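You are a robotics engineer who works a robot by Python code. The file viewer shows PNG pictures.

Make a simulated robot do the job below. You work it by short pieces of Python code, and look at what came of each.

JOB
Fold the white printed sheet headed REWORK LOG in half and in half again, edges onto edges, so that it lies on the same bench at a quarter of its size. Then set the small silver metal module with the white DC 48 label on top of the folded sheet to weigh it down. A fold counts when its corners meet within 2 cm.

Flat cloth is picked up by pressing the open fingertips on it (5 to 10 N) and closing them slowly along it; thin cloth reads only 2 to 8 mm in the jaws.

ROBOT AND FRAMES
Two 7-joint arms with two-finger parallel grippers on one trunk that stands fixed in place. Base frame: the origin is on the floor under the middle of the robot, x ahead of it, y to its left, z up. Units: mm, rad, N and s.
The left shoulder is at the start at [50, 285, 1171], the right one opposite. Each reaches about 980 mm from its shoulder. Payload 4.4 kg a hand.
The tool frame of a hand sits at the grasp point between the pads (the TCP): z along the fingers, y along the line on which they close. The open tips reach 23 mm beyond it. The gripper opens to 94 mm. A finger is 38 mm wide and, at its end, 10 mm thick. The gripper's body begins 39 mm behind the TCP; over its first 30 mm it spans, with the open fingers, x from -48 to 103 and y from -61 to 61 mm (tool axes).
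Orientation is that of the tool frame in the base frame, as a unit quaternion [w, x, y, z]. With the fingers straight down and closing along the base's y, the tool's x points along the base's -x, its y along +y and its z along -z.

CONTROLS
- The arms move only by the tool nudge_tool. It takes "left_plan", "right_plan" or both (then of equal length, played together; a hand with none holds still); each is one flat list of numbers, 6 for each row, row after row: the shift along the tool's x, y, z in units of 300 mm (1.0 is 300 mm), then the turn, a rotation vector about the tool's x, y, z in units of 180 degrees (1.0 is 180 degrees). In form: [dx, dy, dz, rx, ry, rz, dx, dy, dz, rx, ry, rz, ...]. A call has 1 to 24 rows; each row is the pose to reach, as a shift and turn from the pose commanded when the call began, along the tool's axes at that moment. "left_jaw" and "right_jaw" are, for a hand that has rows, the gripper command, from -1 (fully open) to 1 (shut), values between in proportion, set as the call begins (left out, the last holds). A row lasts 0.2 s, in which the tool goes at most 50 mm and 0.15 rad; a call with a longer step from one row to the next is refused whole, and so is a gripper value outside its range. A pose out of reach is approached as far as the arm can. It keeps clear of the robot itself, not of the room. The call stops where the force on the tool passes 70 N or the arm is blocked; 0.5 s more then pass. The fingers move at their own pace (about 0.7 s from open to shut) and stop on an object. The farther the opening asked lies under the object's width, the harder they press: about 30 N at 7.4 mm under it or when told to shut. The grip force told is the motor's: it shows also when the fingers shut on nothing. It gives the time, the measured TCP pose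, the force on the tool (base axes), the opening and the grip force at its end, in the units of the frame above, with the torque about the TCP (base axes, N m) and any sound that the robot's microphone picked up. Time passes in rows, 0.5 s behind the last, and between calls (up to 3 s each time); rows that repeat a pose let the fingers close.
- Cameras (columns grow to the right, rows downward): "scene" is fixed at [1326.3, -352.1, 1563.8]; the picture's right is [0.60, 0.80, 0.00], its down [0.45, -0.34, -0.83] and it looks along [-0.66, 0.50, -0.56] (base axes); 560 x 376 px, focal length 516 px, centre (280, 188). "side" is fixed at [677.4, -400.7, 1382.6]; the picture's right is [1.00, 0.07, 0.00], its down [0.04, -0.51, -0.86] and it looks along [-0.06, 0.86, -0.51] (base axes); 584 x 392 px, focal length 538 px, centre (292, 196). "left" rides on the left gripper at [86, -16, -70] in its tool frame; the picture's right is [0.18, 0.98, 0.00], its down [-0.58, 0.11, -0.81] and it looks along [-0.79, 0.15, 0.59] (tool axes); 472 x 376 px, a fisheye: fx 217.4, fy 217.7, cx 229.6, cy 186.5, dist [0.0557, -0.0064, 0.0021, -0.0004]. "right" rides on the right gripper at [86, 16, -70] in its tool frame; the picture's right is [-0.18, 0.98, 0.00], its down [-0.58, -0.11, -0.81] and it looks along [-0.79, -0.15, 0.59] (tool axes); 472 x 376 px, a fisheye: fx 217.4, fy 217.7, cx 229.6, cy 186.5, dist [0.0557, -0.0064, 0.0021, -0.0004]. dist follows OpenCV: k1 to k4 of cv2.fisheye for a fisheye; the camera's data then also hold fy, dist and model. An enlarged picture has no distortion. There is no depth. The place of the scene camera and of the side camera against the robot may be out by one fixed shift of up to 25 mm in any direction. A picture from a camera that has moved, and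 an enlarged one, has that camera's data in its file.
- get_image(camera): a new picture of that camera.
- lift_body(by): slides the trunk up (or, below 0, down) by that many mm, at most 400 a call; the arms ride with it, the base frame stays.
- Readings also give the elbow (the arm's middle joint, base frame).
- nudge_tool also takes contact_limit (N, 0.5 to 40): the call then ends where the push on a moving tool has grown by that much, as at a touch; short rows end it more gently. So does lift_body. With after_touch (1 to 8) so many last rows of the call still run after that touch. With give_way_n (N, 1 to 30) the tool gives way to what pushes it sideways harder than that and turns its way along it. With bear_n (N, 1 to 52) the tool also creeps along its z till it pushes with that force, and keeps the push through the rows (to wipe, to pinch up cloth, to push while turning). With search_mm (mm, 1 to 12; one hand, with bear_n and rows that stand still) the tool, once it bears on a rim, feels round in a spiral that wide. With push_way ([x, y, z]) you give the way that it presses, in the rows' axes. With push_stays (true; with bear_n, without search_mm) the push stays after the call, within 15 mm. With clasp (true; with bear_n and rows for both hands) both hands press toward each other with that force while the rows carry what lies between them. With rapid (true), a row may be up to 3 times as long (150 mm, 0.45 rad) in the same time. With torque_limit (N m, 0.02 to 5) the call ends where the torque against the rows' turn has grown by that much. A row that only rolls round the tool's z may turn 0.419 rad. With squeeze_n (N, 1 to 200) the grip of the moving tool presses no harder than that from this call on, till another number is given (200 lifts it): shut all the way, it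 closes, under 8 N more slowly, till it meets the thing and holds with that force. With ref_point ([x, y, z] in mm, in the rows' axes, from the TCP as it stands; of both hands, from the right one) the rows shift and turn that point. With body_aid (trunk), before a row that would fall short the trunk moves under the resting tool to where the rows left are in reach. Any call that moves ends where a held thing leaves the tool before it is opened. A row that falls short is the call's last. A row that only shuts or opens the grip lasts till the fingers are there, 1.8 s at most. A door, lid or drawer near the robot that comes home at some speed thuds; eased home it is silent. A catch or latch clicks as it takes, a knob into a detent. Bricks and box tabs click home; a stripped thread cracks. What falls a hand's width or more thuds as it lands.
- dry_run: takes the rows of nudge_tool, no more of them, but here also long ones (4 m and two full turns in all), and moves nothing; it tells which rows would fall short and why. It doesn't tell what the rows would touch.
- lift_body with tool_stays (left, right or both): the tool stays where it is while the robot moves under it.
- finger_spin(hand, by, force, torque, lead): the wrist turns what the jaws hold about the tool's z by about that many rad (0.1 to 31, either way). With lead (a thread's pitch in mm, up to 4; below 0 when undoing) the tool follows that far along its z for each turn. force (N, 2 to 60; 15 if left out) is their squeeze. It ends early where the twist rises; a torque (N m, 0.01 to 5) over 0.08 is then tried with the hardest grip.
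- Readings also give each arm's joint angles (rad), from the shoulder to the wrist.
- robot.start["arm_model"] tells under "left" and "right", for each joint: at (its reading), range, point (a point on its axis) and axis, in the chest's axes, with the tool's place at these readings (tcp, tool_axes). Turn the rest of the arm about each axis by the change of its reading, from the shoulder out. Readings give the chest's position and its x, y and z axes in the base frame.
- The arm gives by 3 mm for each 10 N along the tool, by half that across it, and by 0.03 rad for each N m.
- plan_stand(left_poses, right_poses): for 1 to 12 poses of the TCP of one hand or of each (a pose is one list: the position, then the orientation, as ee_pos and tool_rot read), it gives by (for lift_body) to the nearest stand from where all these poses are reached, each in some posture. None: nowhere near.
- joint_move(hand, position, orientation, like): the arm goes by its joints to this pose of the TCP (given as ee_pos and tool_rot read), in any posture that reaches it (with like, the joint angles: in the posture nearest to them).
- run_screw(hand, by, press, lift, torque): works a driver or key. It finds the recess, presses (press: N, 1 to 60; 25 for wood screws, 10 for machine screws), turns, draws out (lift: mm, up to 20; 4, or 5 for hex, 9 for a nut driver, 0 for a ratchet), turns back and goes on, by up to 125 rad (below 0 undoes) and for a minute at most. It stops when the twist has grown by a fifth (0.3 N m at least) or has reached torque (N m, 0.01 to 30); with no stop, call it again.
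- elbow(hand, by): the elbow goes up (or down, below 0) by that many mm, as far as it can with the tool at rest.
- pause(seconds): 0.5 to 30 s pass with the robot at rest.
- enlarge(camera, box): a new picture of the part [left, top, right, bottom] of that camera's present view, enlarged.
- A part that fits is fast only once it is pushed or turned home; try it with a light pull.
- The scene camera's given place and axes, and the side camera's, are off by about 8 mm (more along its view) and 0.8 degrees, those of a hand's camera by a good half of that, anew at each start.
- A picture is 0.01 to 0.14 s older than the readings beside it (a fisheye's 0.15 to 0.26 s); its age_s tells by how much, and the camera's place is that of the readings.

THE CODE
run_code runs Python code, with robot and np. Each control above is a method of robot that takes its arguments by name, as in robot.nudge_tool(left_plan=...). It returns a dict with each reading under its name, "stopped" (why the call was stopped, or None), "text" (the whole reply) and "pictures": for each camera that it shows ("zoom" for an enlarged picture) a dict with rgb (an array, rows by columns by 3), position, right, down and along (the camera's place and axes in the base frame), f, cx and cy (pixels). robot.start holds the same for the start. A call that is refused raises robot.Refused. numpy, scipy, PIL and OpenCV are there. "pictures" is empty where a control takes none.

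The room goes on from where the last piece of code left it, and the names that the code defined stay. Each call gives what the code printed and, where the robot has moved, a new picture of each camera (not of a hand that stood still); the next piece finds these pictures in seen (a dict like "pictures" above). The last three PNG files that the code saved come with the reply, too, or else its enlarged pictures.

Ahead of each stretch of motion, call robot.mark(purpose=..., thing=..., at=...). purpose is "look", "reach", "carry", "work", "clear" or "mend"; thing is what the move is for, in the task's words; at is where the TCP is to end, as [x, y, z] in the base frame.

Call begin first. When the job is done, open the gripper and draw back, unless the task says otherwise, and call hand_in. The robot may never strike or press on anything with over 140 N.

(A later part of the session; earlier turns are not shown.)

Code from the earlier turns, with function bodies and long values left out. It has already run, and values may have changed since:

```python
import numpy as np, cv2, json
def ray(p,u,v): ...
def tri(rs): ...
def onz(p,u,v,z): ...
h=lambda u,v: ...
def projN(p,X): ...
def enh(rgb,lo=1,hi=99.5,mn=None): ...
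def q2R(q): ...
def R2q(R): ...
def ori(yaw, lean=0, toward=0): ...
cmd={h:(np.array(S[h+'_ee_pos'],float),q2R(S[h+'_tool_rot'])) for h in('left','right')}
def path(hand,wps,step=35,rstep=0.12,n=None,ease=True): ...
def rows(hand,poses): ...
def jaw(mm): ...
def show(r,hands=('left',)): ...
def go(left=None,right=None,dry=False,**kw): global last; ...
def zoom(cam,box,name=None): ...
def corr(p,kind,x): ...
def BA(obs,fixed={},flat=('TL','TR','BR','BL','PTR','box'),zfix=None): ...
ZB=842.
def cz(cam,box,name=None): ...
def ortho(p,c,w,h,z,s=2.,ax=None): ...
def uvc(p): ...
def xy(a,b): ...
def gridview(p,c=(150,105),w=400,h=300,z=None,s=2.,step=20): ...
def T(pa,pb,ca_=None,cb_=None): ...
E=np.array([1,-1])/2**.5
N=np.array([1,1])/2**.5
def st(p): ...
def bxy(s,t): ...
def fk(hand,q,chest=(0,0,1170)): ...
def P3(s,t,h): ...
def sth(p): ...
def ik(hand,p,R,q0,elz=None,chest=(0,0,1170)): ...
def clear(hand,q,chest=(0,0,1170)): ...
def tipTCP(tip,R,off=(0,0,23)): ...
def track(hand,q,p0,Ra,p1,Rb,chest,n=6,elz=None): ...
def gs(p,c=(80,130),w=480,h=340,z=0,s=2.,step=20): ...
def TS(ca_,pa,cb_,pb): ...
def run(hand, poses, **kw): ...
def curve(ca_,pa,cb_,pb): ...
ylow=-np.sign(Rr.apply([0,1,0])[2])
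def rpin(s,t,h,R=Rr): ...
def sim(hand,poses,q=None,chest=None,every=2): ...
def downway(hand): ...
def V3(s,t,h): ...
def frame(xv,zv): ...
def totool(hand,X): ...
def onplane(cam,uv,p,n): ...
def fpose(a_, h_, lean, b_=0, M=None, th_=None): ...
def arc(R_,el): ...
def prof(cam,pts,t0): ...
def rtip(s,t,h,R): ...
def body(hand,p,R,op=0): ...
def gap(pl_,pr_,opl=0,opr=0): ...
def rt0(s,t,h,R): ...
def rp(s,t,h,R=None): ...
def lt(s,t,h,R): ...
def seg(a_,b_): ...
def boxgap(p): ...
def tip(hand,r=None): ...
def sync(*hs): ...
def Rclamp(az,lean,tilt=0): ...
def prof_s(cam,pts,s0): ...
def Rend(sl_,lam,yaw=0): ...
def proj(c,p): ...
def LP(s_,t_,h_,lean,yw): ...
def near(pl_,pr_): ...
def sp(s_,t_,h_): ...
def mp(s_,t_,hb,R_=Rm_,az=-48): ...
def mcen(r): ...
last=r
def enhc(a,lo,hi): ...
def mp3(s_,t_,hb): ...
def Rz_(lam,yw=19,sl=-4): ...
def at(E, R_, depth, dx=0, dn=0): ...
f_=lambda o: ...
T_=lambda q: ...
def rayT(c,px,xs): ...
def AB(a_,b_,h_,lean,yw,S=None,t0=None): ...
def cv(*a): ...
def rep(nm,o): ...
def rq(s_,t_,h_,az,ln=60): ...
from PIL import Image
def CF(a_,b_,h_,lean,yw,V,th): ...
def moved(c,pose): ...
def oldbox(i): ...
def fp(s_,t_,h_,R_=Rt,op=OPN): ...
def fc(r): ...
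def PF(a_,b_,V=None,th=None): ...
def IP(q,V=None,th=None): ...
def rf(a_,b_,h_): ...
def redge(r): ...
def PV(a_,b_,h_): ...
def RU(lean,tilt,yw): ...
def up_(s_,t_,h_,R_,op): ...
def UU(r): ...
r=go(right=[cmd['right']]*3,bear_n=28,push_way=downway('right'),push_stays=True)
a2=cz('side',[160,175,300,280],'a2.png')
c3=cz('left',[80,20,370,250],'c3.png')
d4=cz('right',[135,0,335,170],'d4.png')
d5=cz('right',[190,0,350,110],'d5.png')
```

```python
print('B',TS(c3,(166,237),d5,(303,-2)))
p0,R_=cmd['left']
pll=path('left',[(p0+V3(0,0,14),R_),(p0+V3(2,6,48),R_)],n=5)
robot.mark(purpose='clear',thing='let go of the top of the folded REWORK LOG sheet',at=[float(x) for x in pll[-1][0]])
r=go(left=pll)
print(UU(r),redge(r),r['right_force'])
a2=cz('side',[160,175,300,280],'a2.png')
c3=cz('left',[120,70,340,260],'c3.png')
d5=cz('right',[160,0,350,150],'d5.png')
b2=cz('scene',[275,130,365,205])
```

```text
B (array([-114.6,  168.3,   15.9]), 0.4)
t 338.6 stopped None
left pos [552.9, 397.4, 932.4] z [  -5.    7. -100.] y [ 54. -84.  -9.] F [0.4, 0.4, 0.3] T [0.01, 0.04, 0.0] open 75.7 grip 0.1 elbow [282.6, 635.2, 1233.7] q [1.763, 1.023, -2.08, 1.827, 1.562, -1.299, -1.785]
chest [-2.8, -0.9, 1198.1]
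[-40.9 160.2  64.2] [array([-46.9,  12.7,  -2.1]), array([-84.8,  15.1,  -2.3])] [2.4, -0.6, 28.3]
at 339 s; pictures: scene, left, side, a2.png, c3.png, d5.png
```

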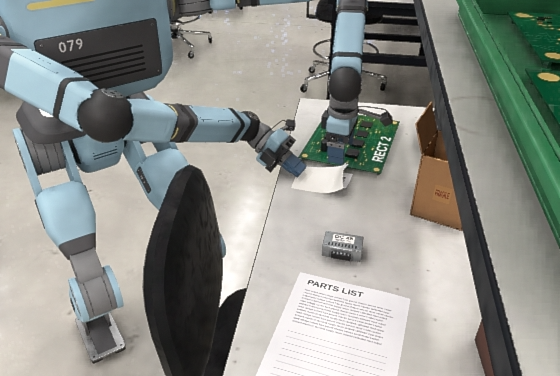

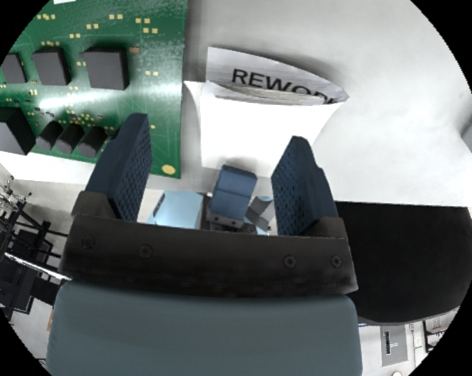

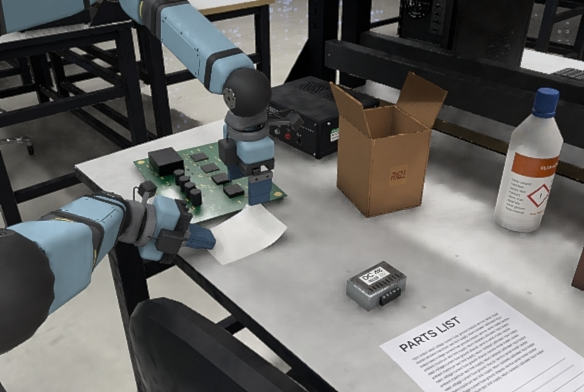

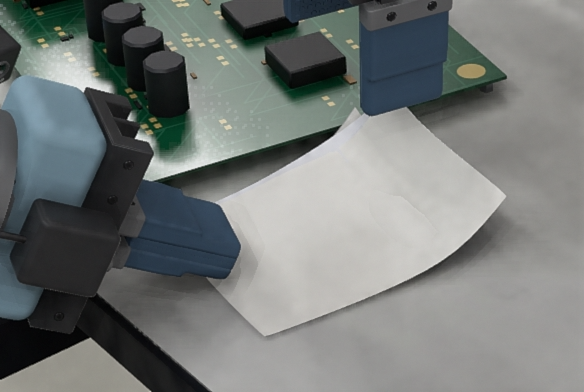

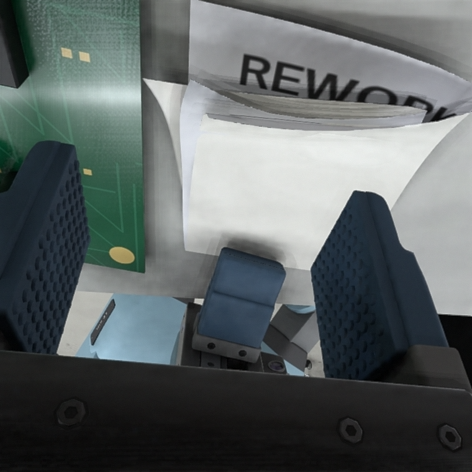

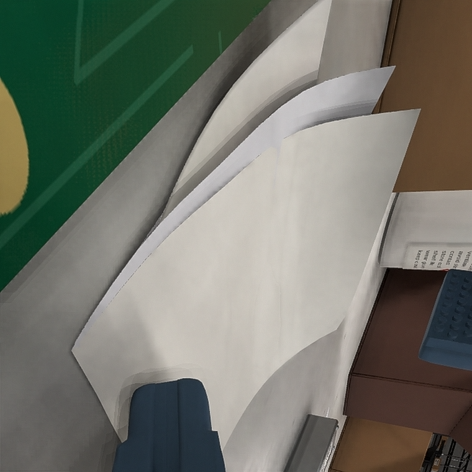

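```python
Image.fromarray(b2['rgb']).save('b2.png')
c4=cz('left',[170,30,360,130],'c4.png')
print('A',sth(onz(c3,192,0,ZB+.5)))
print('B edge',np.round(cv(d5,[(160,218),(178,180),(195,145),(215,110),(240,75),(265,50),(290,30),(331,-2)],c3,[(144,78),(152,90),(160,105),(172,145),(181,185),(185,250)])).tolist())
print('C edge',np.round(cv(d5,[(110,288),(160,218),(220,160),(280,105),(330,78),(395,66)],c3,[(197,78),(186,88),(181,110),(180,150),(182,200),(185,250)])).tolist())
print('D edge',np.round(cv(d5,[(120,285),(170,232),(230,180),(280,140),(340,120),(420,109)],c3,[(207,114),(200,130),(193,170),(189,210),(186,250)])).tolist())
print('crease',np.round(cv(a2,[(267,336),(320,318),(380,295),(430,268),(470,237),(505,196)],d5,[(222,462),(245,410),(280,368),(315,342),(338,328),(343,318)])).tolist())
print('K',TS(a2,(505,196),d5,(343,318)))
```

```text
A [-96.4 187.    0.5]
B edge [[-112.0, 98.0, -3.0], [-112.0, 111.0, -4.0], [-113.0, 122.0, -3.0], [-113.0, 133.0, -2.0], [-114.0, 144.0, 0.0], [-114.0, 152.0, 4.0], [-114.0, 159.0, 9.0], [-114.0, 168.0, 16.0]]
C edge [[-114.0, 74.0, -5.0], [-112.0, 98.0, -3.0], [-109.0, 122.0, 3.0], [-104.0, 149.0, 9.0], [-99.0, 165.0, 17.0], [-95.0, 173.0, 33.0]]
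D edge [[-111.0, 78.0, -6.0], [-107.0, 100.0, -3.0], [-101.0, 126.0, 3.0], [-94.0, 150.0, 8.0], [-91.0, 159.0, 23.0], [-87.0, 169.0, 42.0]]
crease [[-27.0, 59.0, -3.0], [-13.0, 72.0, -2.0], [-4.0, 94.0, -1.0], [-2.0, 122.0, 2.0], [0.0, 144.0, 10.0], [1.0, 165.0, 24.0]]
K (array([ -1.9, 168.5,  24.8]), 3.4)
at 339 s; pictures: b2.png, c4.png
```

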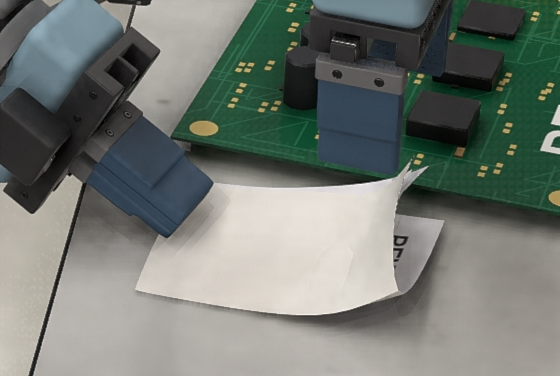

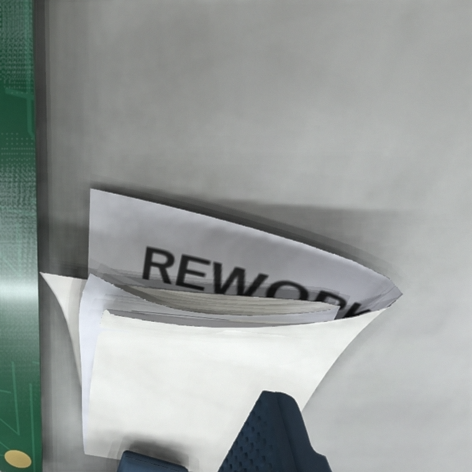

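```python
acc=[];
for i in range(3):
    z=cz('left',[165,35,275,180]);acc.append(z['rgb'].astype(float))
c5=dict(z,rgb=np.mean(acc,0).astype(np.uint8))
g=gs(c5,c=(-90,120),w=110,h=170,z=1.5,s=6,step=10)
d6=cz('right',[165,0,300,135])
g2=gs(d6,c=(-90,120),w=110,h=170,z=1.5,s=6,step=10)
W=Image.new('RGB',(1320,1020));W.paste(g,(0,0));W.paste(g2,(660,0));W.save('g.png')
print(sth(np.array(c5['position'])),sth(np.array(d6['position'])))
```

```text
[-65.8 234.6 160.1] [-176.    16.9   59.2]
at 339 s; pictures: g.png
```

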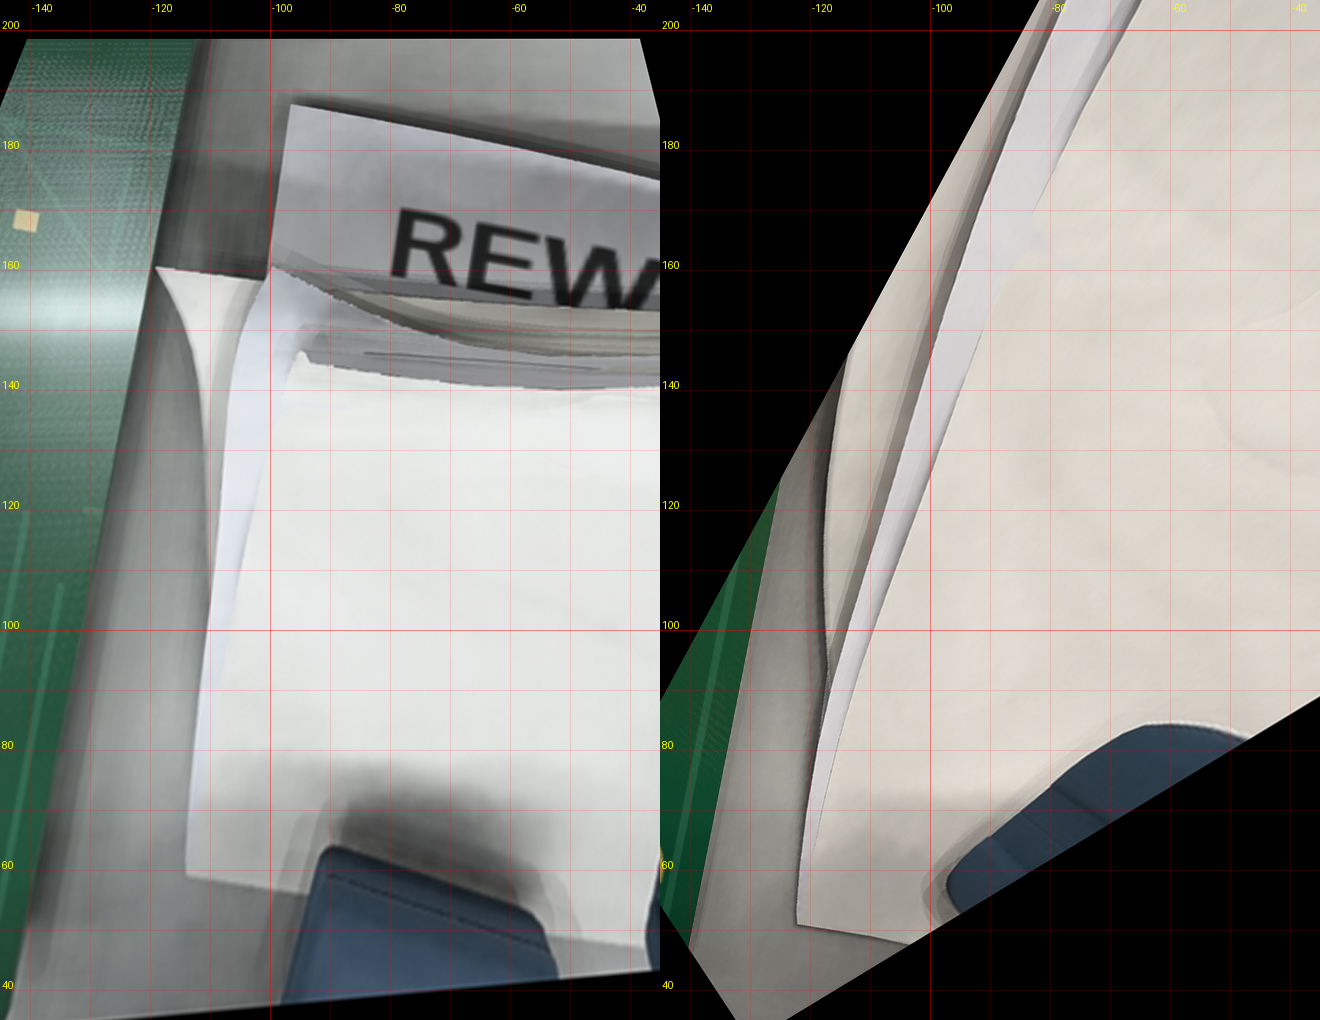

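```python
V4=np.array([-9.6,36.5]);th4=-9.
Ri=RU(0,-6,-9)
def lp4(a_,b_,h_,R_=Ri): return (tipTCP(P3(*PF(a_,b_,V4,th4),h_),R_),R_)
print(IP(tip('left'),V4,th4))
pll=path('left',[lp4(-70,82,58),lp4(-66,66,34),lp4(-66,66,12),lp4(-66,84,7),lp4(-66,104,6)],step=12,rstep=0.08)
prr=(np.array(last['right_ee_pos']),q2R(last['right_tool_rot']))
print(len(pll),[gap(a,prr,44,0) for a in pll])
go(left=pll,dry=True)
robot.mark(purpose='work',thing='smooth the folded REWORK LOG sheet flat',at=[float(x) for x in pll[-1][0]])
r=go(left=pll,left_jaw=jaw(44))
print(IP(tip('left'),V4,th4),r['right_force'])
a2=cz('side',[180,185,300,275],'a2.png')
c3=cz('left',[120,20,400,230],'c3.png')
d5=cz('right',[160,0,350,150],'d5.png')
b2=cz('scene',[275,130,365,205])
```

```text
[-88.9 101.4  67.5]
11 [73, 61, 47, 36, 24, 19, 17, 23, 36, 48, 54]
every row is in reach
t 341.1 stopped None
left pos [565.6, 380.3, 869.7] z [  9.   6. -99.] y [ 59. -81.   0.] F [-1.3, -1.0, 1.8] T [-0.02, 0.06, 0.02] open 44.0 grip 0.2 elbow [300.5, 625.7, 1210.1] q [1.667, 0.979, -2.112, 1.815, 1.393, -1.103, -1.625]
chest [-3.1, -1.0, 1193.7]
[-65.6 103.9   4.8] [2.6, 0.1, 27.6]
at 341 s; pictures: scene, left, side, a2.png, c3.png, d5.png
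```

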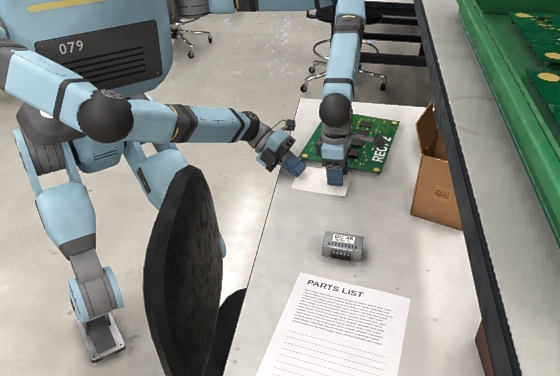

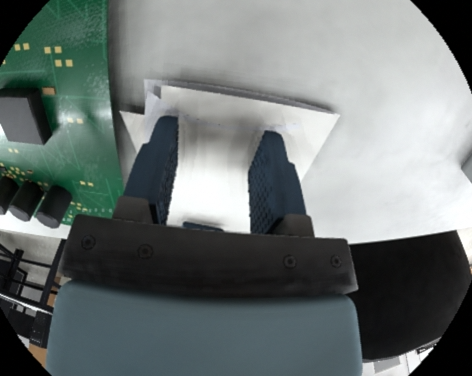

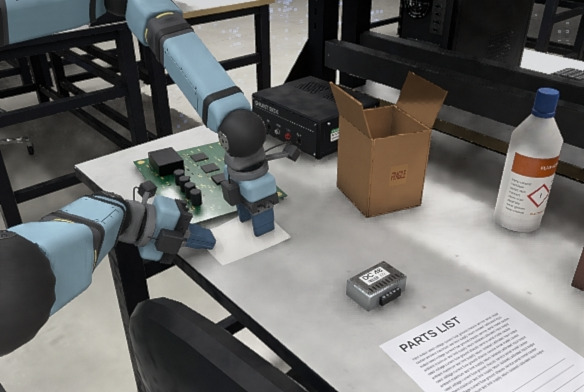

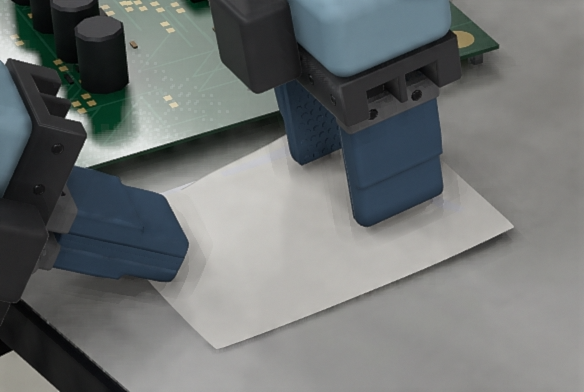

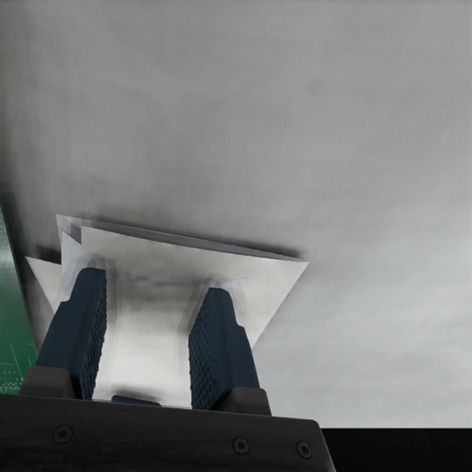

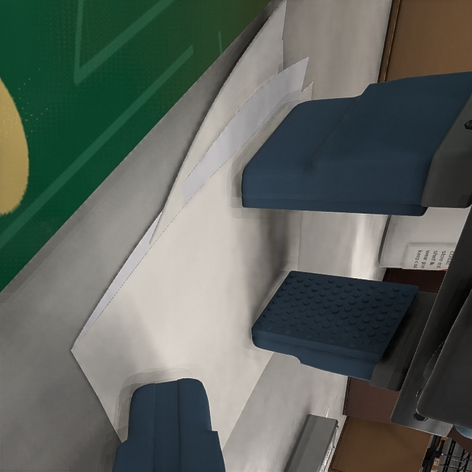

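```python
c4=cz('left',[105,65,195,155],'c4.png')
d6=cz('right',[195,35,265,115],'d6.png')
d7=cz('right',[225,0,305,70],'d7.png')
```

```text
at 341 s; pictures: c4.png, d6.png, d7.png
```

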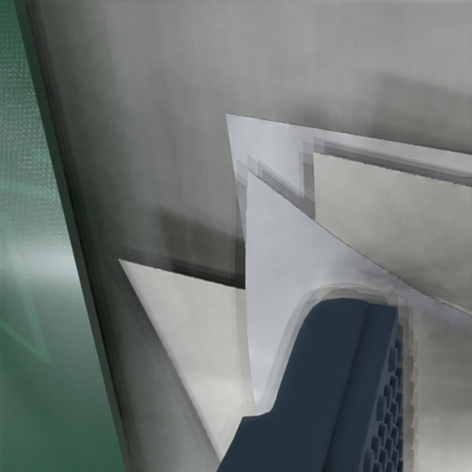

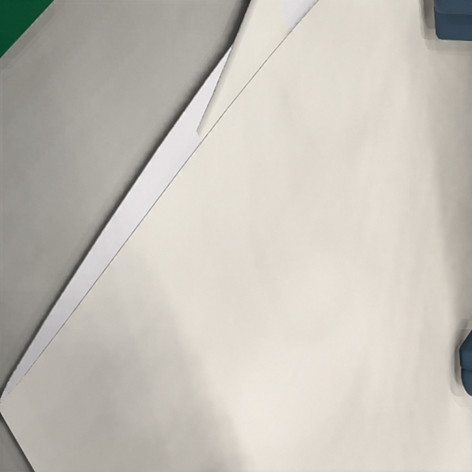

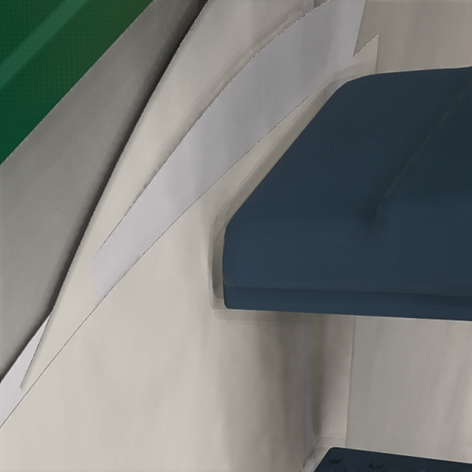

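```python
for nm,(A_,pa,B_,pb) in dict(B=(c4,(119,260),d5,(285,0)),C=(c4,(248,171),d5,(308,57)),D=(c4,(315,152),d5,(313,83))).items():
    print(nm,TS(A_,pa,B_,pb),[sth(onz(A_,*pa,ZB+h_)) for h_ in (0,5)])
print('A',[sth(onz(c4,226,113,ZB+h_)) for h_ in (-4,0)])
print('K',TS(c3,(309,262),a2,(514,227)),'V',sth(onz(a2,218,349,ZB+2)))
acc=[]
for i in range(3):
    z=cz('left',[105,55,355,235]);acc.append(z['rgb'].astype(float))
c5=dict(z,rgb=np.mean(acc,0).astype(np.uint8))
g=gs(c5,c=(-55,140),w=160,h=130,z=2,s=6,step=10);g.save('g.png')
g=gs(a2,c=(-55,110),w=170,h=180,z=2,s=5,step=10);g.save('g2.png')
```

```text
B (array([-113.4,  172.8,    2.5]), 0.0) [array([-114.8,  171.5,    0. ]), array([-112. ,  174.1,    5. ])]
C (array([-94.6, 184.9,   4.7]), 0.5) [array([-95.9, 182.7,   0. ]), array([-94.1, 184.8,   5. ])]
D (array([-86.6, 187.5,   5.6]), 0.5) [array([-87.8, 185.1,   0. ]), array([-86.3, 187. ,   5. ])]
A [array([-98.1, 187.5,  -4. ]), array([-96.6, 188.9,   0. ])]
K (array([  6.9, 172. ,   3.3]), 2.4) V [-9.6 35.9  2. ]
at 341 s; pictures: g.png, g2.png
```

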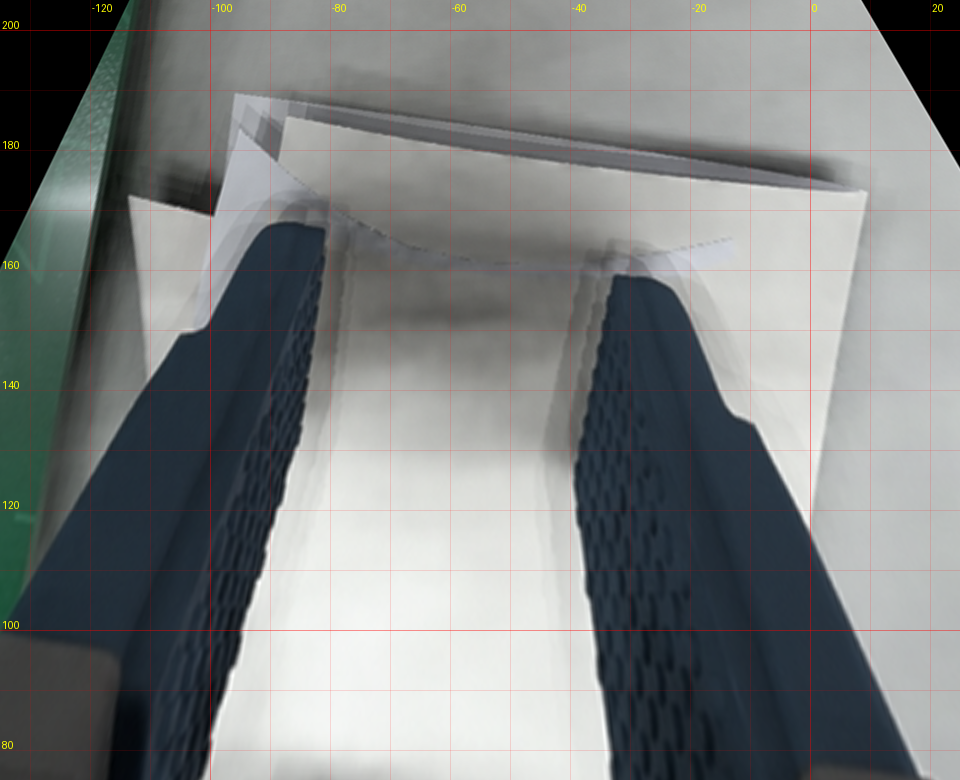

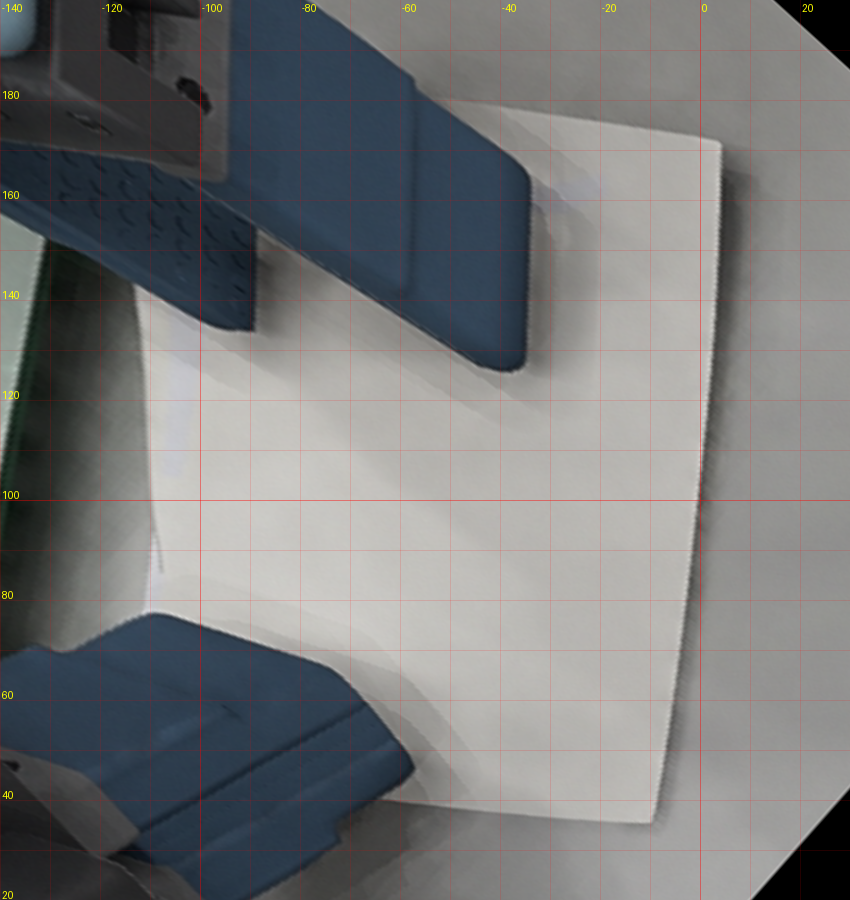

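```python
print(fc(last))
Rb=RU(-28,10,-7)
pll=path('left',[fp(-100,169,9,RU(-14,2,-8),44),fp(-109,167,8,Rb,44),fp(-109.5,167,3,Rb,44)],step=8,rstep=0.1)
prr=(np.array(last['right_ee_pos']),q2R(last['right_tool_rot']))
print(len(pll),[gap(a,prr,44,0) for a in pll])
go(left=pll,dry=True)
robot.mark(purpose='mend',thing='pull the inner corner of the REWORK LOG sheet into line',at=[float(x) for x in pll[-1][0]])
r=go(left=pll)
print(fc(r),r['right_force'])
c3=cz('left',[80,40,330,220],'c3.png')
c4=cz('left',[110,65,200,155],'c4.png')
d5=cz('right',[160,0,350,150],'d5.png')
```

```text
[-86.9 172.1   6.7]
8 [55, 57, 59, 61, 62, 63, 62, 62]
every row is in reach
t 343.1 stopped None
left pos [545.4, 410.8, 880.7] z [ 17. -46. -87.] y [ 60. -65.  47.] F [0.1, -0.4, 0.2] T [0.0, 0.01, 0.01] open 43.6 grip 0.2 elbow [201.5, 676.1, 1177.9] q [1.52, 1.237, -1.941, 1.808, 1.871, -0.782, -2.084]
chest [-3.0, -0.9, 1193.7]
[-109.9  168.1    0.9] [1.6, 0.1, 28.0]
at 343 s; pictures: scene, left, side, c3.png, c4.png, d5.png
```

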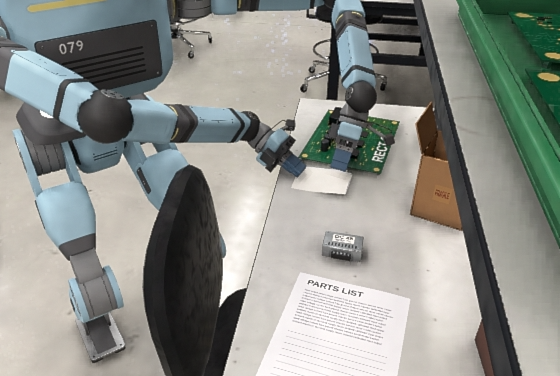

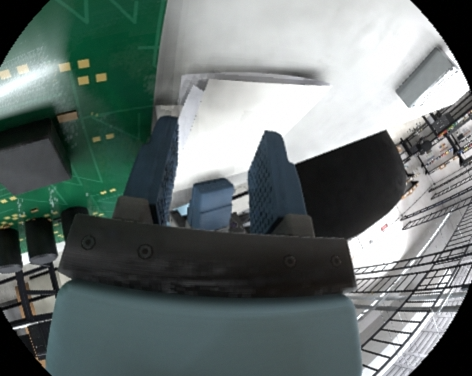

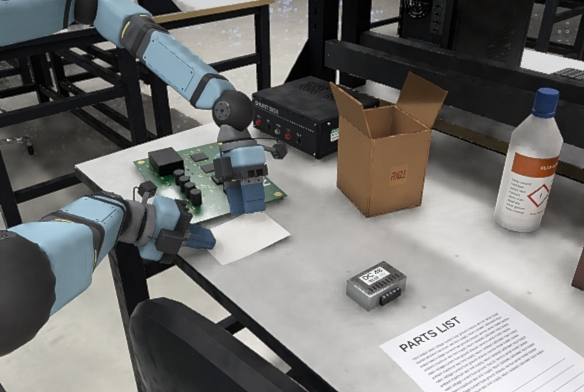

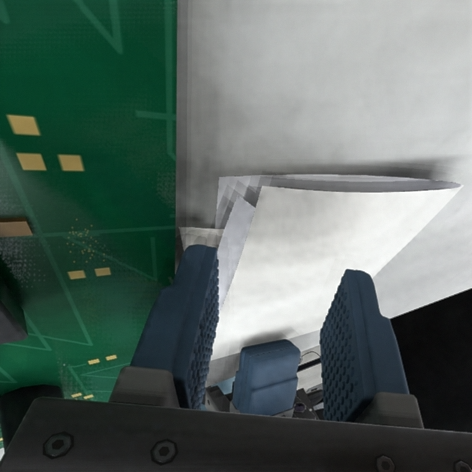

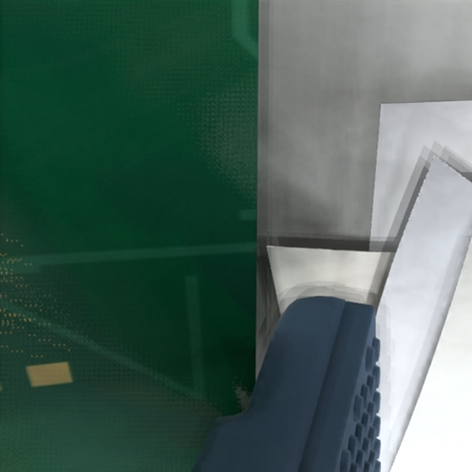

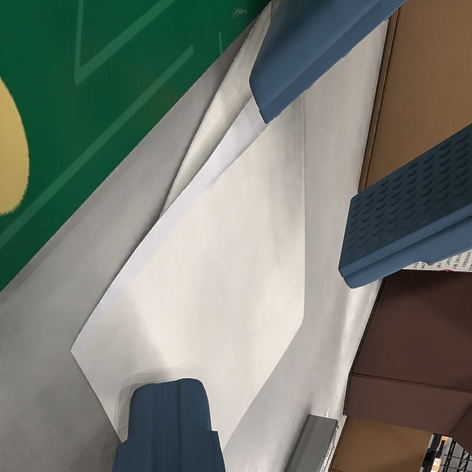

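```python
r=go(right=[cmd['right']]*2,bear_n=36,push_way=downway('right'),push_stays=True)
sync('left')
p0,R_=cmd['left']
pll=[(p0,R_)]*3+path('left',[(p0+V3(3,10,0),R_)],n=6)
robot.mark(purpose='mend',thing='pull the inner corner of the REWORK LOG sheet into line',at=[float(x) for x in p0+V3(10,15,0)])
r=go(left=pll,bear_n=10,push_way=downway('left'),push_stays=True)
F=np.array(r['left_force']);print(fc(r),'F st',F[:2]@E,F[:2]@N,F[2],r['right_force'],r['right_torque'])
c3=cz('left',[80,40,330,220],'c3.png')
c4=cz('left',[130,55,220,145],'c4.png')
d5=cz('right',[160,0,350,150],'d5.png')
```

```text
t 343.8 stopped None
right pos [476.4, 318.5, 860.4] z [ 79.  39. -48.] y [43. 22. 88.] F [4.2, 0.8, 37.0] T [0.11, -0.65, -0.03] open 0.0 grip 0.0 elbow [414.9, -105.0, 1099.2] q [1.339, -0.401, -2.039, 1.328, -2.871, 1.194, 0.269]
chest [-3.4, -1.2, 1193.8]
t 345.9 stopped None
left pos [551.9, 412.4, 878.5] z [ 17. -46. -87.] y [ 61. -65.  46.] F [-6.4, -3.2, 11.0] T [0.1, 0.28, 0.14] open 43.4 grip 0.1 elbow [206.7, 673.3, 1178.2] q [1.506, 1.222, -1.929, 1.775, 1.888, -0.792, -2.101]
chest [-3.9, -2.0, 1194.2]
[-106.7  173.7   -1.2] F st -2.262741699796952 -6.788225099390856 11.0 [5.4, 1.7, 35.2] [0.16, -0.71, -0.14]
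at 346 s; pictures: scene, left, side, c3.png, c4.png, d5.png
```

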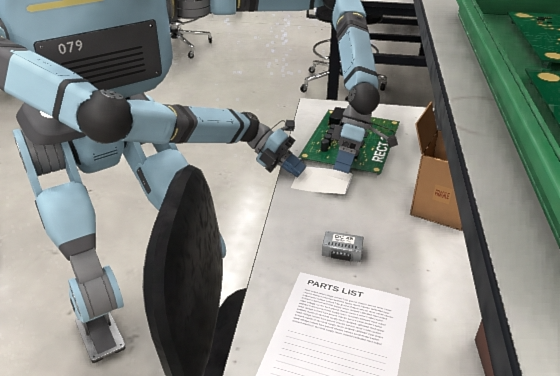

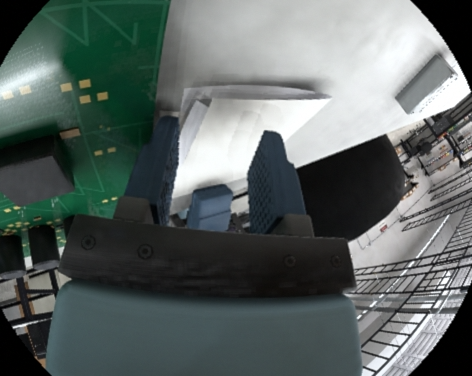

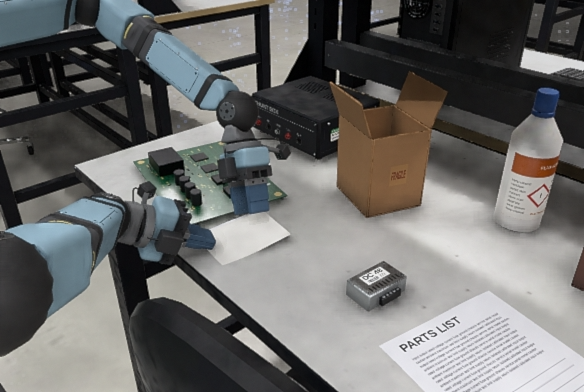

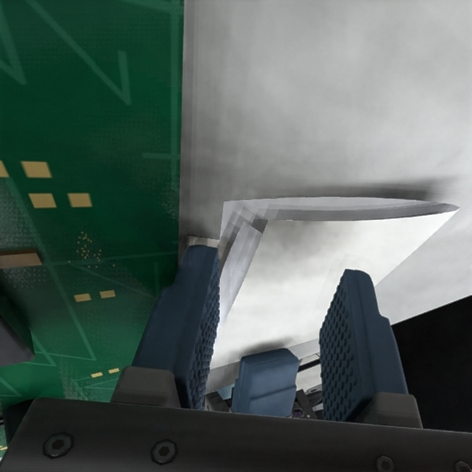

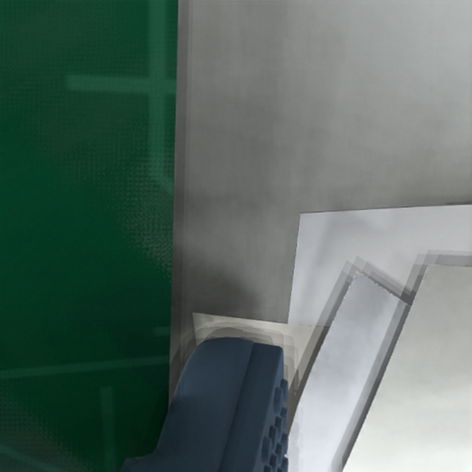

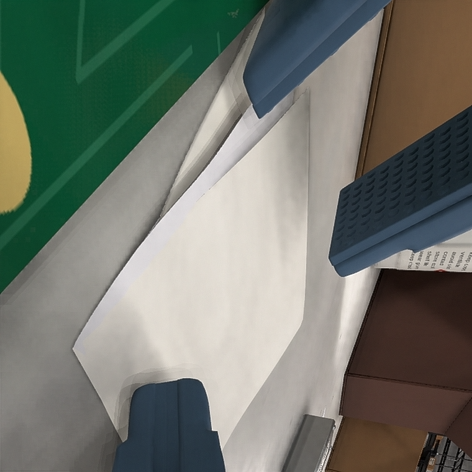

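```python
for nm,p in dict(A=(300,212),B=(192,312),Bx=(288,322),C=(360,270),D=(427,264)).items(): print(nm,[sth(onz(c4,*p,ZB+h_)) for h_ in (-3,0,5,10)])
print('C',TS(c4,(360,270),d5,(297,88)),'D',TS(c4,(427,264),d5,(310,93)))
print('near',sth(onz(d5,73,349,ZB-3)))
a2=cz('side',[180,185,300,275],'a2.png')
d6=cz('right',[165,10,285,130],'d6.png')
g=gs(a2,c=(-55,110),w=170,h=180,z=2,s=5,step=10);g.save('g2.png')
```

```text
A [array([-97. , 186.6,  -3. ]), array([-97.9, 189.3,   0. ]), array([-99.5, 193.9,   5. ]), array([-101.1,  198.4,   10. ])]
B [array([-110.5,  175.5,   -3. ]), array([-111. ,  178.7,    0. ]), array([-111.7,  183.9,    5. ]), array([-112.4,  189.2,   10. ])]
Bx [array([-99.3, 170.6,  -3. ]), array([-100.1,  173.9,    0. ]), array([-101.5,  179.5,    5. ]), array([-103.,  185.,   10.])]
C [array([-89.8, 176.6,  -3. ]), array([-91. , 179.7,   0. ]), array([-93. , 184.9,   5. ]), array([-95., 190.,  10.])]
D [array([-80.7, 175.3,  -3. ]), array([-82.3, 178.4,   0. ]), array([-84.9, 183.7,   5. ]), array([-87.5, 188.9,  10. ])]
C (array([-90.9, 181.8,   3. ]), 1.3) D (array([-85.9, 185.6,   6.8]), 0.1)
near [-117.9   54.3   -3. ]
at 346 s; pictures: a2.png, d6.png, g2.png
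```

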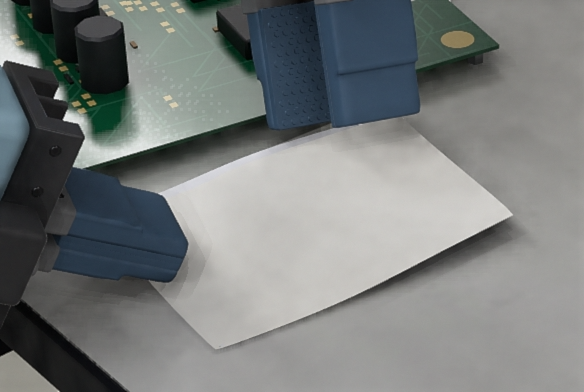

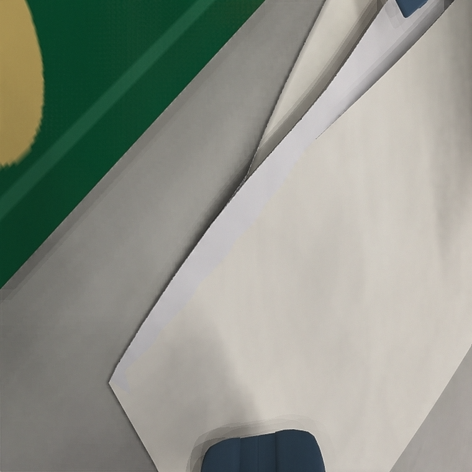

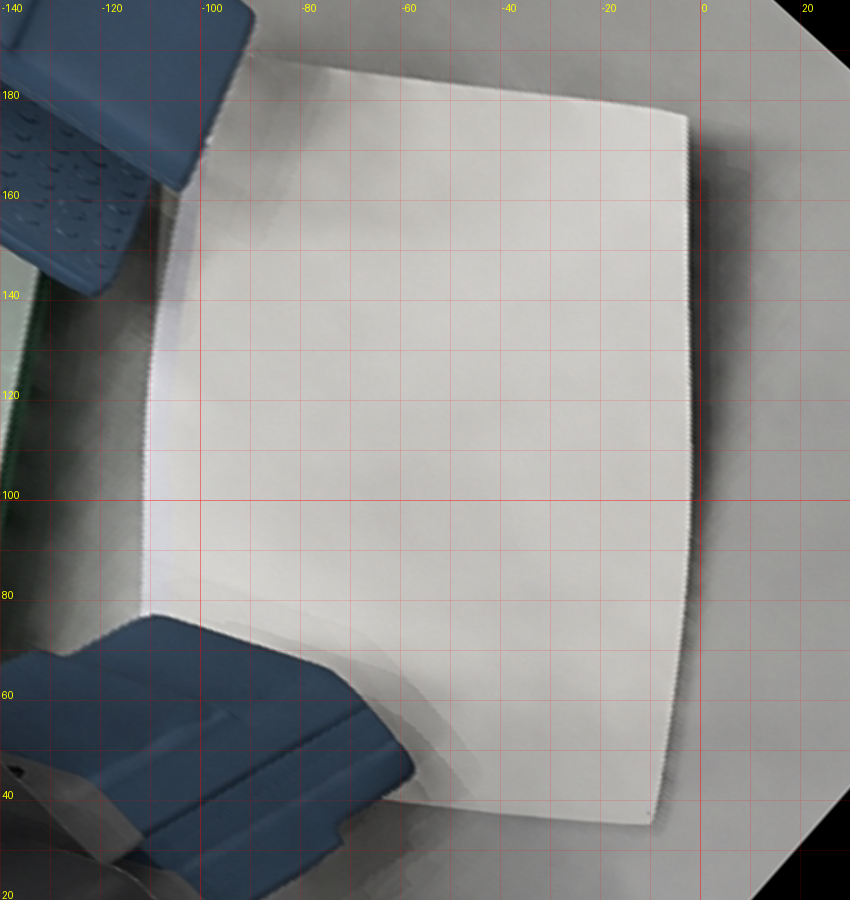

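```python
sync('left')
p0,R_=cmd['left']
pll=path('left',[(p0+V3(9,-3,0),R_)],n=6)
r=go(left=pll,bear_n=10,push_way=downway('left'),push_stays=True)
F=np.array(r['left_force']);print(fc(r),'F st',F[:2]@E,F[:2]@N,F[2],r['right_force'],r['right_torque'])
c3=cz('left',[80,40,330,220],'c3.png')
c4=cz('left',[130,55,220,145],'c4.png')
d5=cz('right',[160,0,350,150],'d5.png')
```

```text
t 347.4 stopped None
left pos [555.9, 407.8, 878.6] z [ 17. -45. -88.] y [ 61. -65.  45.] F [-3.1, 4.4, 9.6] T [0.37, 0.13, 0.07] open 43.9 grip 0.1 elbow [217.3, 670.4, 1173.9] q [1.506, 1.206, -1.927, 1.772, 1.869, -0.791, -2.079]
chest [-3.8, -1.6, 1194.2]
[-101.1  173.7   -0.9] F st -5.303300858899106 0.9192388155425121 9.6 [4.5, 0.1, 37.1] [0.15, -0.69, -0.22]
at 347 s; pictures: scene, left, side, c3.png, c4.png, d5.png
```

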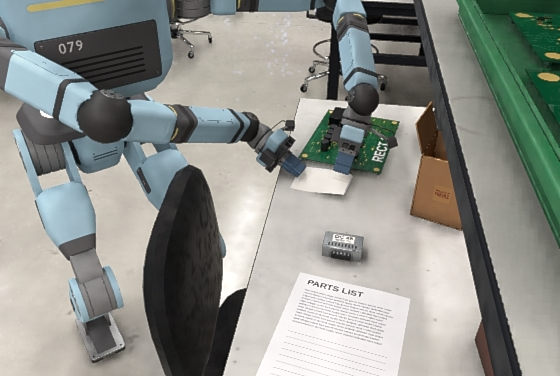

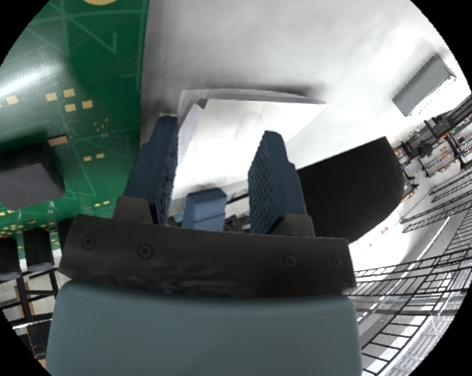

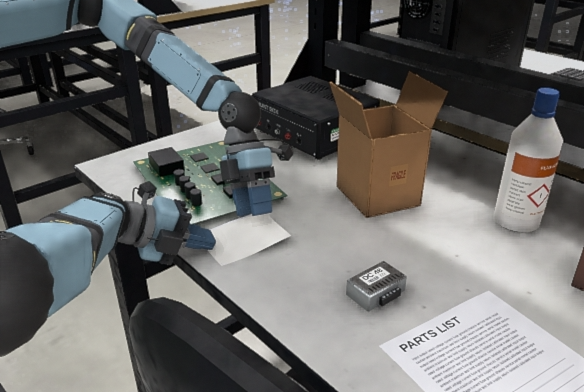

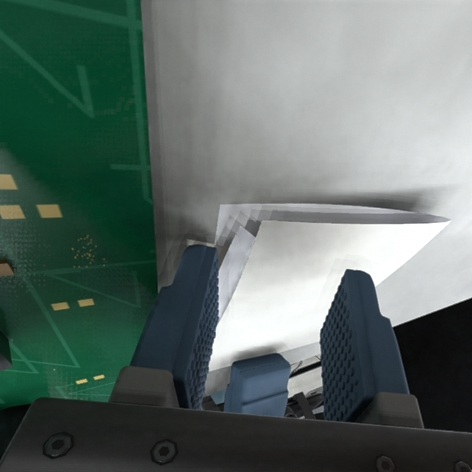

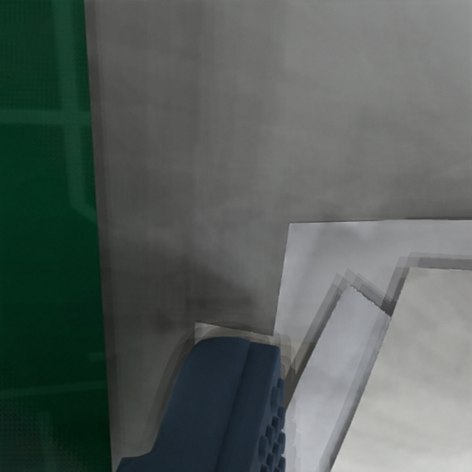

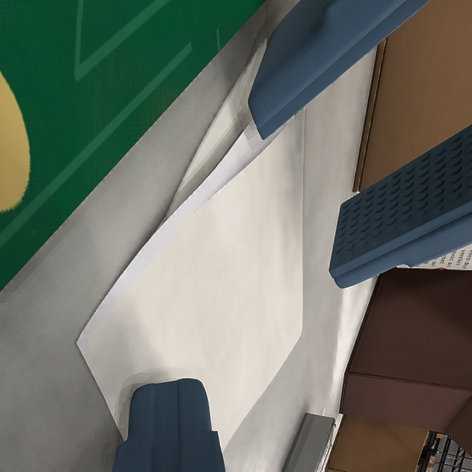

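```python
for nm,p in dict(A=(289,223),B=(195,322),Bx=(273,335),C=(352,285),D=(410,267)).items(): print(nm,[sth(onz(c4,*p,ZB+h_)) for h_ in (-3,0,5)])
print('near',sth(onz(d5,77,343,ZB-3)))
a2=cz('side',[180,185,300,275],'a2.png')
c5=cz('left',[165,60,345,140],'c5.png')
b2=cz('scene',[280,140,360,205],'b2.png')
```

```text
A [array([-90.7, 185.6,  -3. ]), array([-91.6, 188.3,   0. ]), array([-93.1, 192.9,   5. ])]
B [array([-102.9,  174.1,   -3. ]), array([-103.4,  177.2,    0. ]), array([-104.1,  182.5,    5. ])]
Bx [array([-93.8, 169.2,  -3. ]), array([-94.5, 172.5,   0. ]), array([-95.8, 178.1,   5. ])]
C [array([-83.2, 174.7,  -3. ]), array([-84.4, 177.8,   0. ]), array([-86.3, 183. ,   5. ])]
D [array([-75.5, 175.7,  -3. ]), array([-76.9, 178.8,   0. ]), array([-79.3, 183.9,   5. ])]
near [-116.5   56.1   -3. ]
at 347 s; pictures: a2.png, c5.png, b2.png
```

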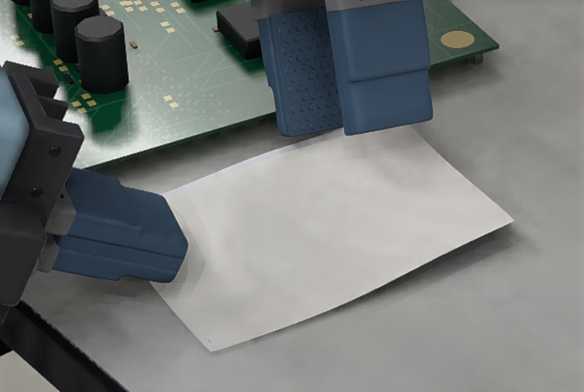

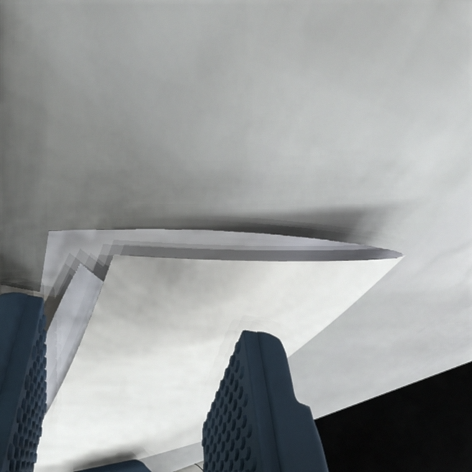

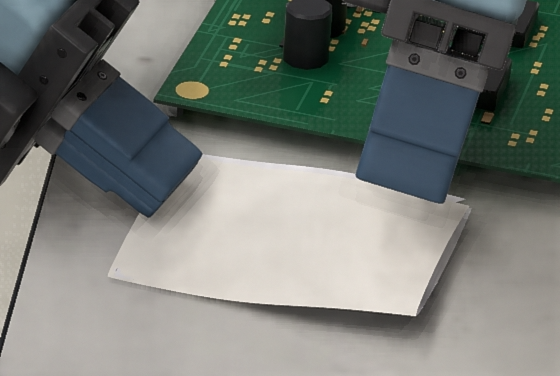

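```python
sync('left')
p0,R_=cmd['left']
r=go(left=[(p0+V3(0,-1,4),R_),(p0+V3(-1,-3,7),R_),(p0+V3(-2,-6,8),R_)])
sync('left')
print(fc(r),r['left_force'])
c4=cz('left',[130,55,220,145],'c4.png')
d5=cz('right',[160,0,350,150],'d5.png')
V5=np.array([-11,34.5]);th5=-11.5
for ln in (46,50):
    tg=rq(*PF(-88,18,V5,th5),0,32,ln)
    sim('right',[rq(*PF(-75,12,V5,th5),22,30,54),tg],every=1)
    print(sth(tg[0]+tg[1].apply((0,ylow*61,-39))),sth(tg[0]+tg[1].apply((86,16,-70))),gap(cmd['left'],tg,44,0))
```

```text
t 349.1 stopped None
left pos [552.9, 401.6, 882.5] z [ 17. -46. -87.] y [ 60. -65.  46.] F [0.1, 0.3, 0.3] T [0.01, 0.02, 0.01] open 43.6 grip 0.0 elbow [212.3, 669.4, 1175.3] q [1.508, 1.215, -1.922, 1.792, 1.868, -0.787, -2.07]
chest [-1.8, -1.3, 1194.3]
[-98.2 167.    2.8] [0.1, 0.3, 0.3]
0 0.0 [1.39, -0.4, -1.96, 1.33, -2.69, 1.12, 0.11] [ 184. -300.  277.] [95, 54, 127, 252]
1 0.0 [1.26, -0.4, -1.84, 1.22, -2.62, 1.1, -0.14] [ 172. -308.  230.] [75, 36, 139, 263]
[-111.5   -7.6    7.1] [-188.3   42.1   84. ] 36
0 0.0 [1.39, -0.4, -1.96, 1.33, -2.69, 1.12, 0.11] [ 184. -300.  277.] [95, 54, 127, 252]
1 0.0 [1.27, -0.4, -1.88, 1.25, -2.69, 1.09, -0.05] [ 174. -307.  236.] [77, 38, 133, 259]
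[-111.6   -7.9    1.6] [-189.6   36.5   80.5] 43
at 349 s; pictures: scene, left, side, c4.png, d5.png
```

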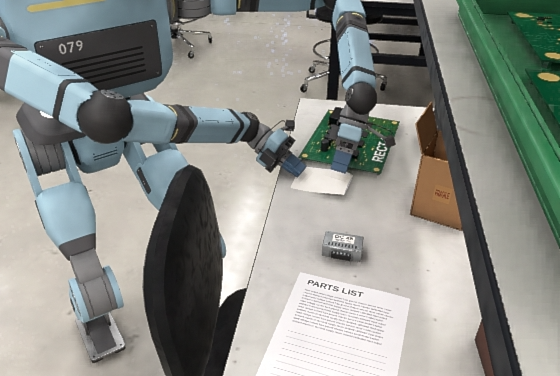

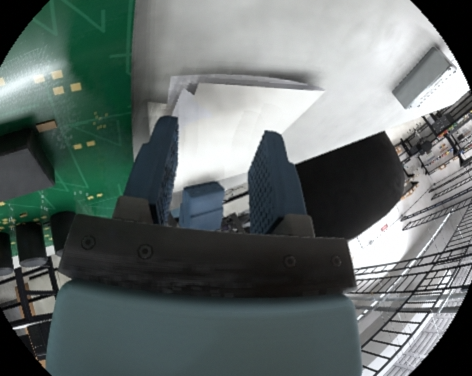

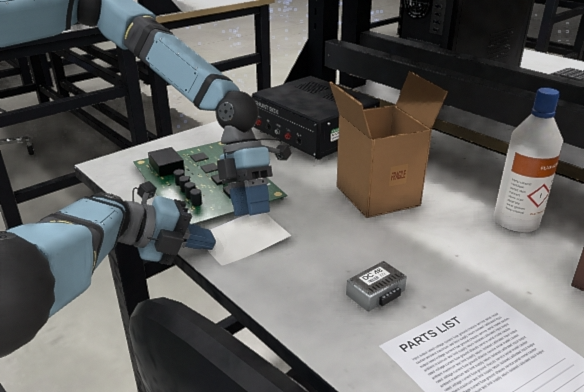

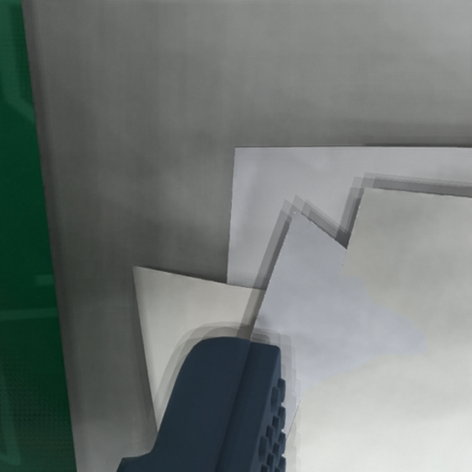

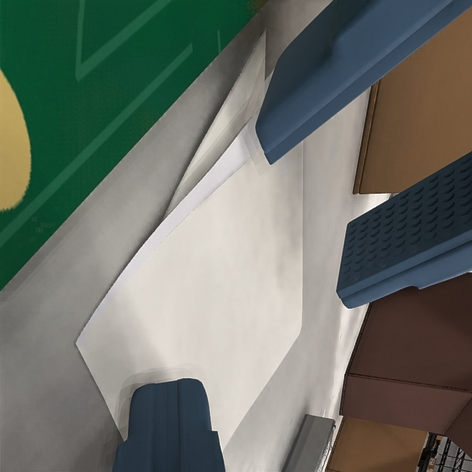

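```python
for nm,p in dict(A=(235,148),B=(133,266),Bx=(227,285),C=(295,211),D=(364,189)).items(): print(nm,[sth(onz(c4,*p,ZB+h_)) for h_ in (-3,0,3)],IP(sth(onz(c4,*p,ZB+(-3 if nm=='A' else 0))),V5,th5))
print('B',TS(c4,(133,266),d5,(266,27)))
print('near',IP(sth(onz(d5,76,343,ZB-3)),V5,th5))
g=gs(cz('left',[130,55,250,175]),c=(-85,160),w=70,h=70,z=-1,s=12,step=5);g.save('g.png')
```

```text
A [array([-93.1, 187. ,  -3. ]), array([-93.8, 189.4,   0. ]), array([-94.5, 191.8,   3. ])] [-110.9  133.1   -3. ]
B [array([-106.1,  174.8,   -3. ]), array([-106.3,  177.6,    0. ]), array([-106.6,  180.5,    3. ])] [-121.9  121.3    0. ]
Bx [array([-96.1, 169.4,  -3. ]), array([-96.7, 172.4,   0. ]), array([-97.3, 175.4,   3. ])] [-111.5  118.     0. ]
C [array([-87.2, 178. ,  -3. ]), array([-88.1, 180.7,   0. ]), array([-89. , 183.4,   3. ])] [-104.7  127.9    0. ]
D [array([-78.8, 179.2,  -3. ]), array([-80. , 181.9,   0. ]), array([-81.2, 184.5,   3. ])] [-97.  130.7   0. ]
B (array([-107.1,  175.4,   -3.1]), 1.1)
near [-109.   -1.   -3.]
at 349 s; pictures: g.png
```

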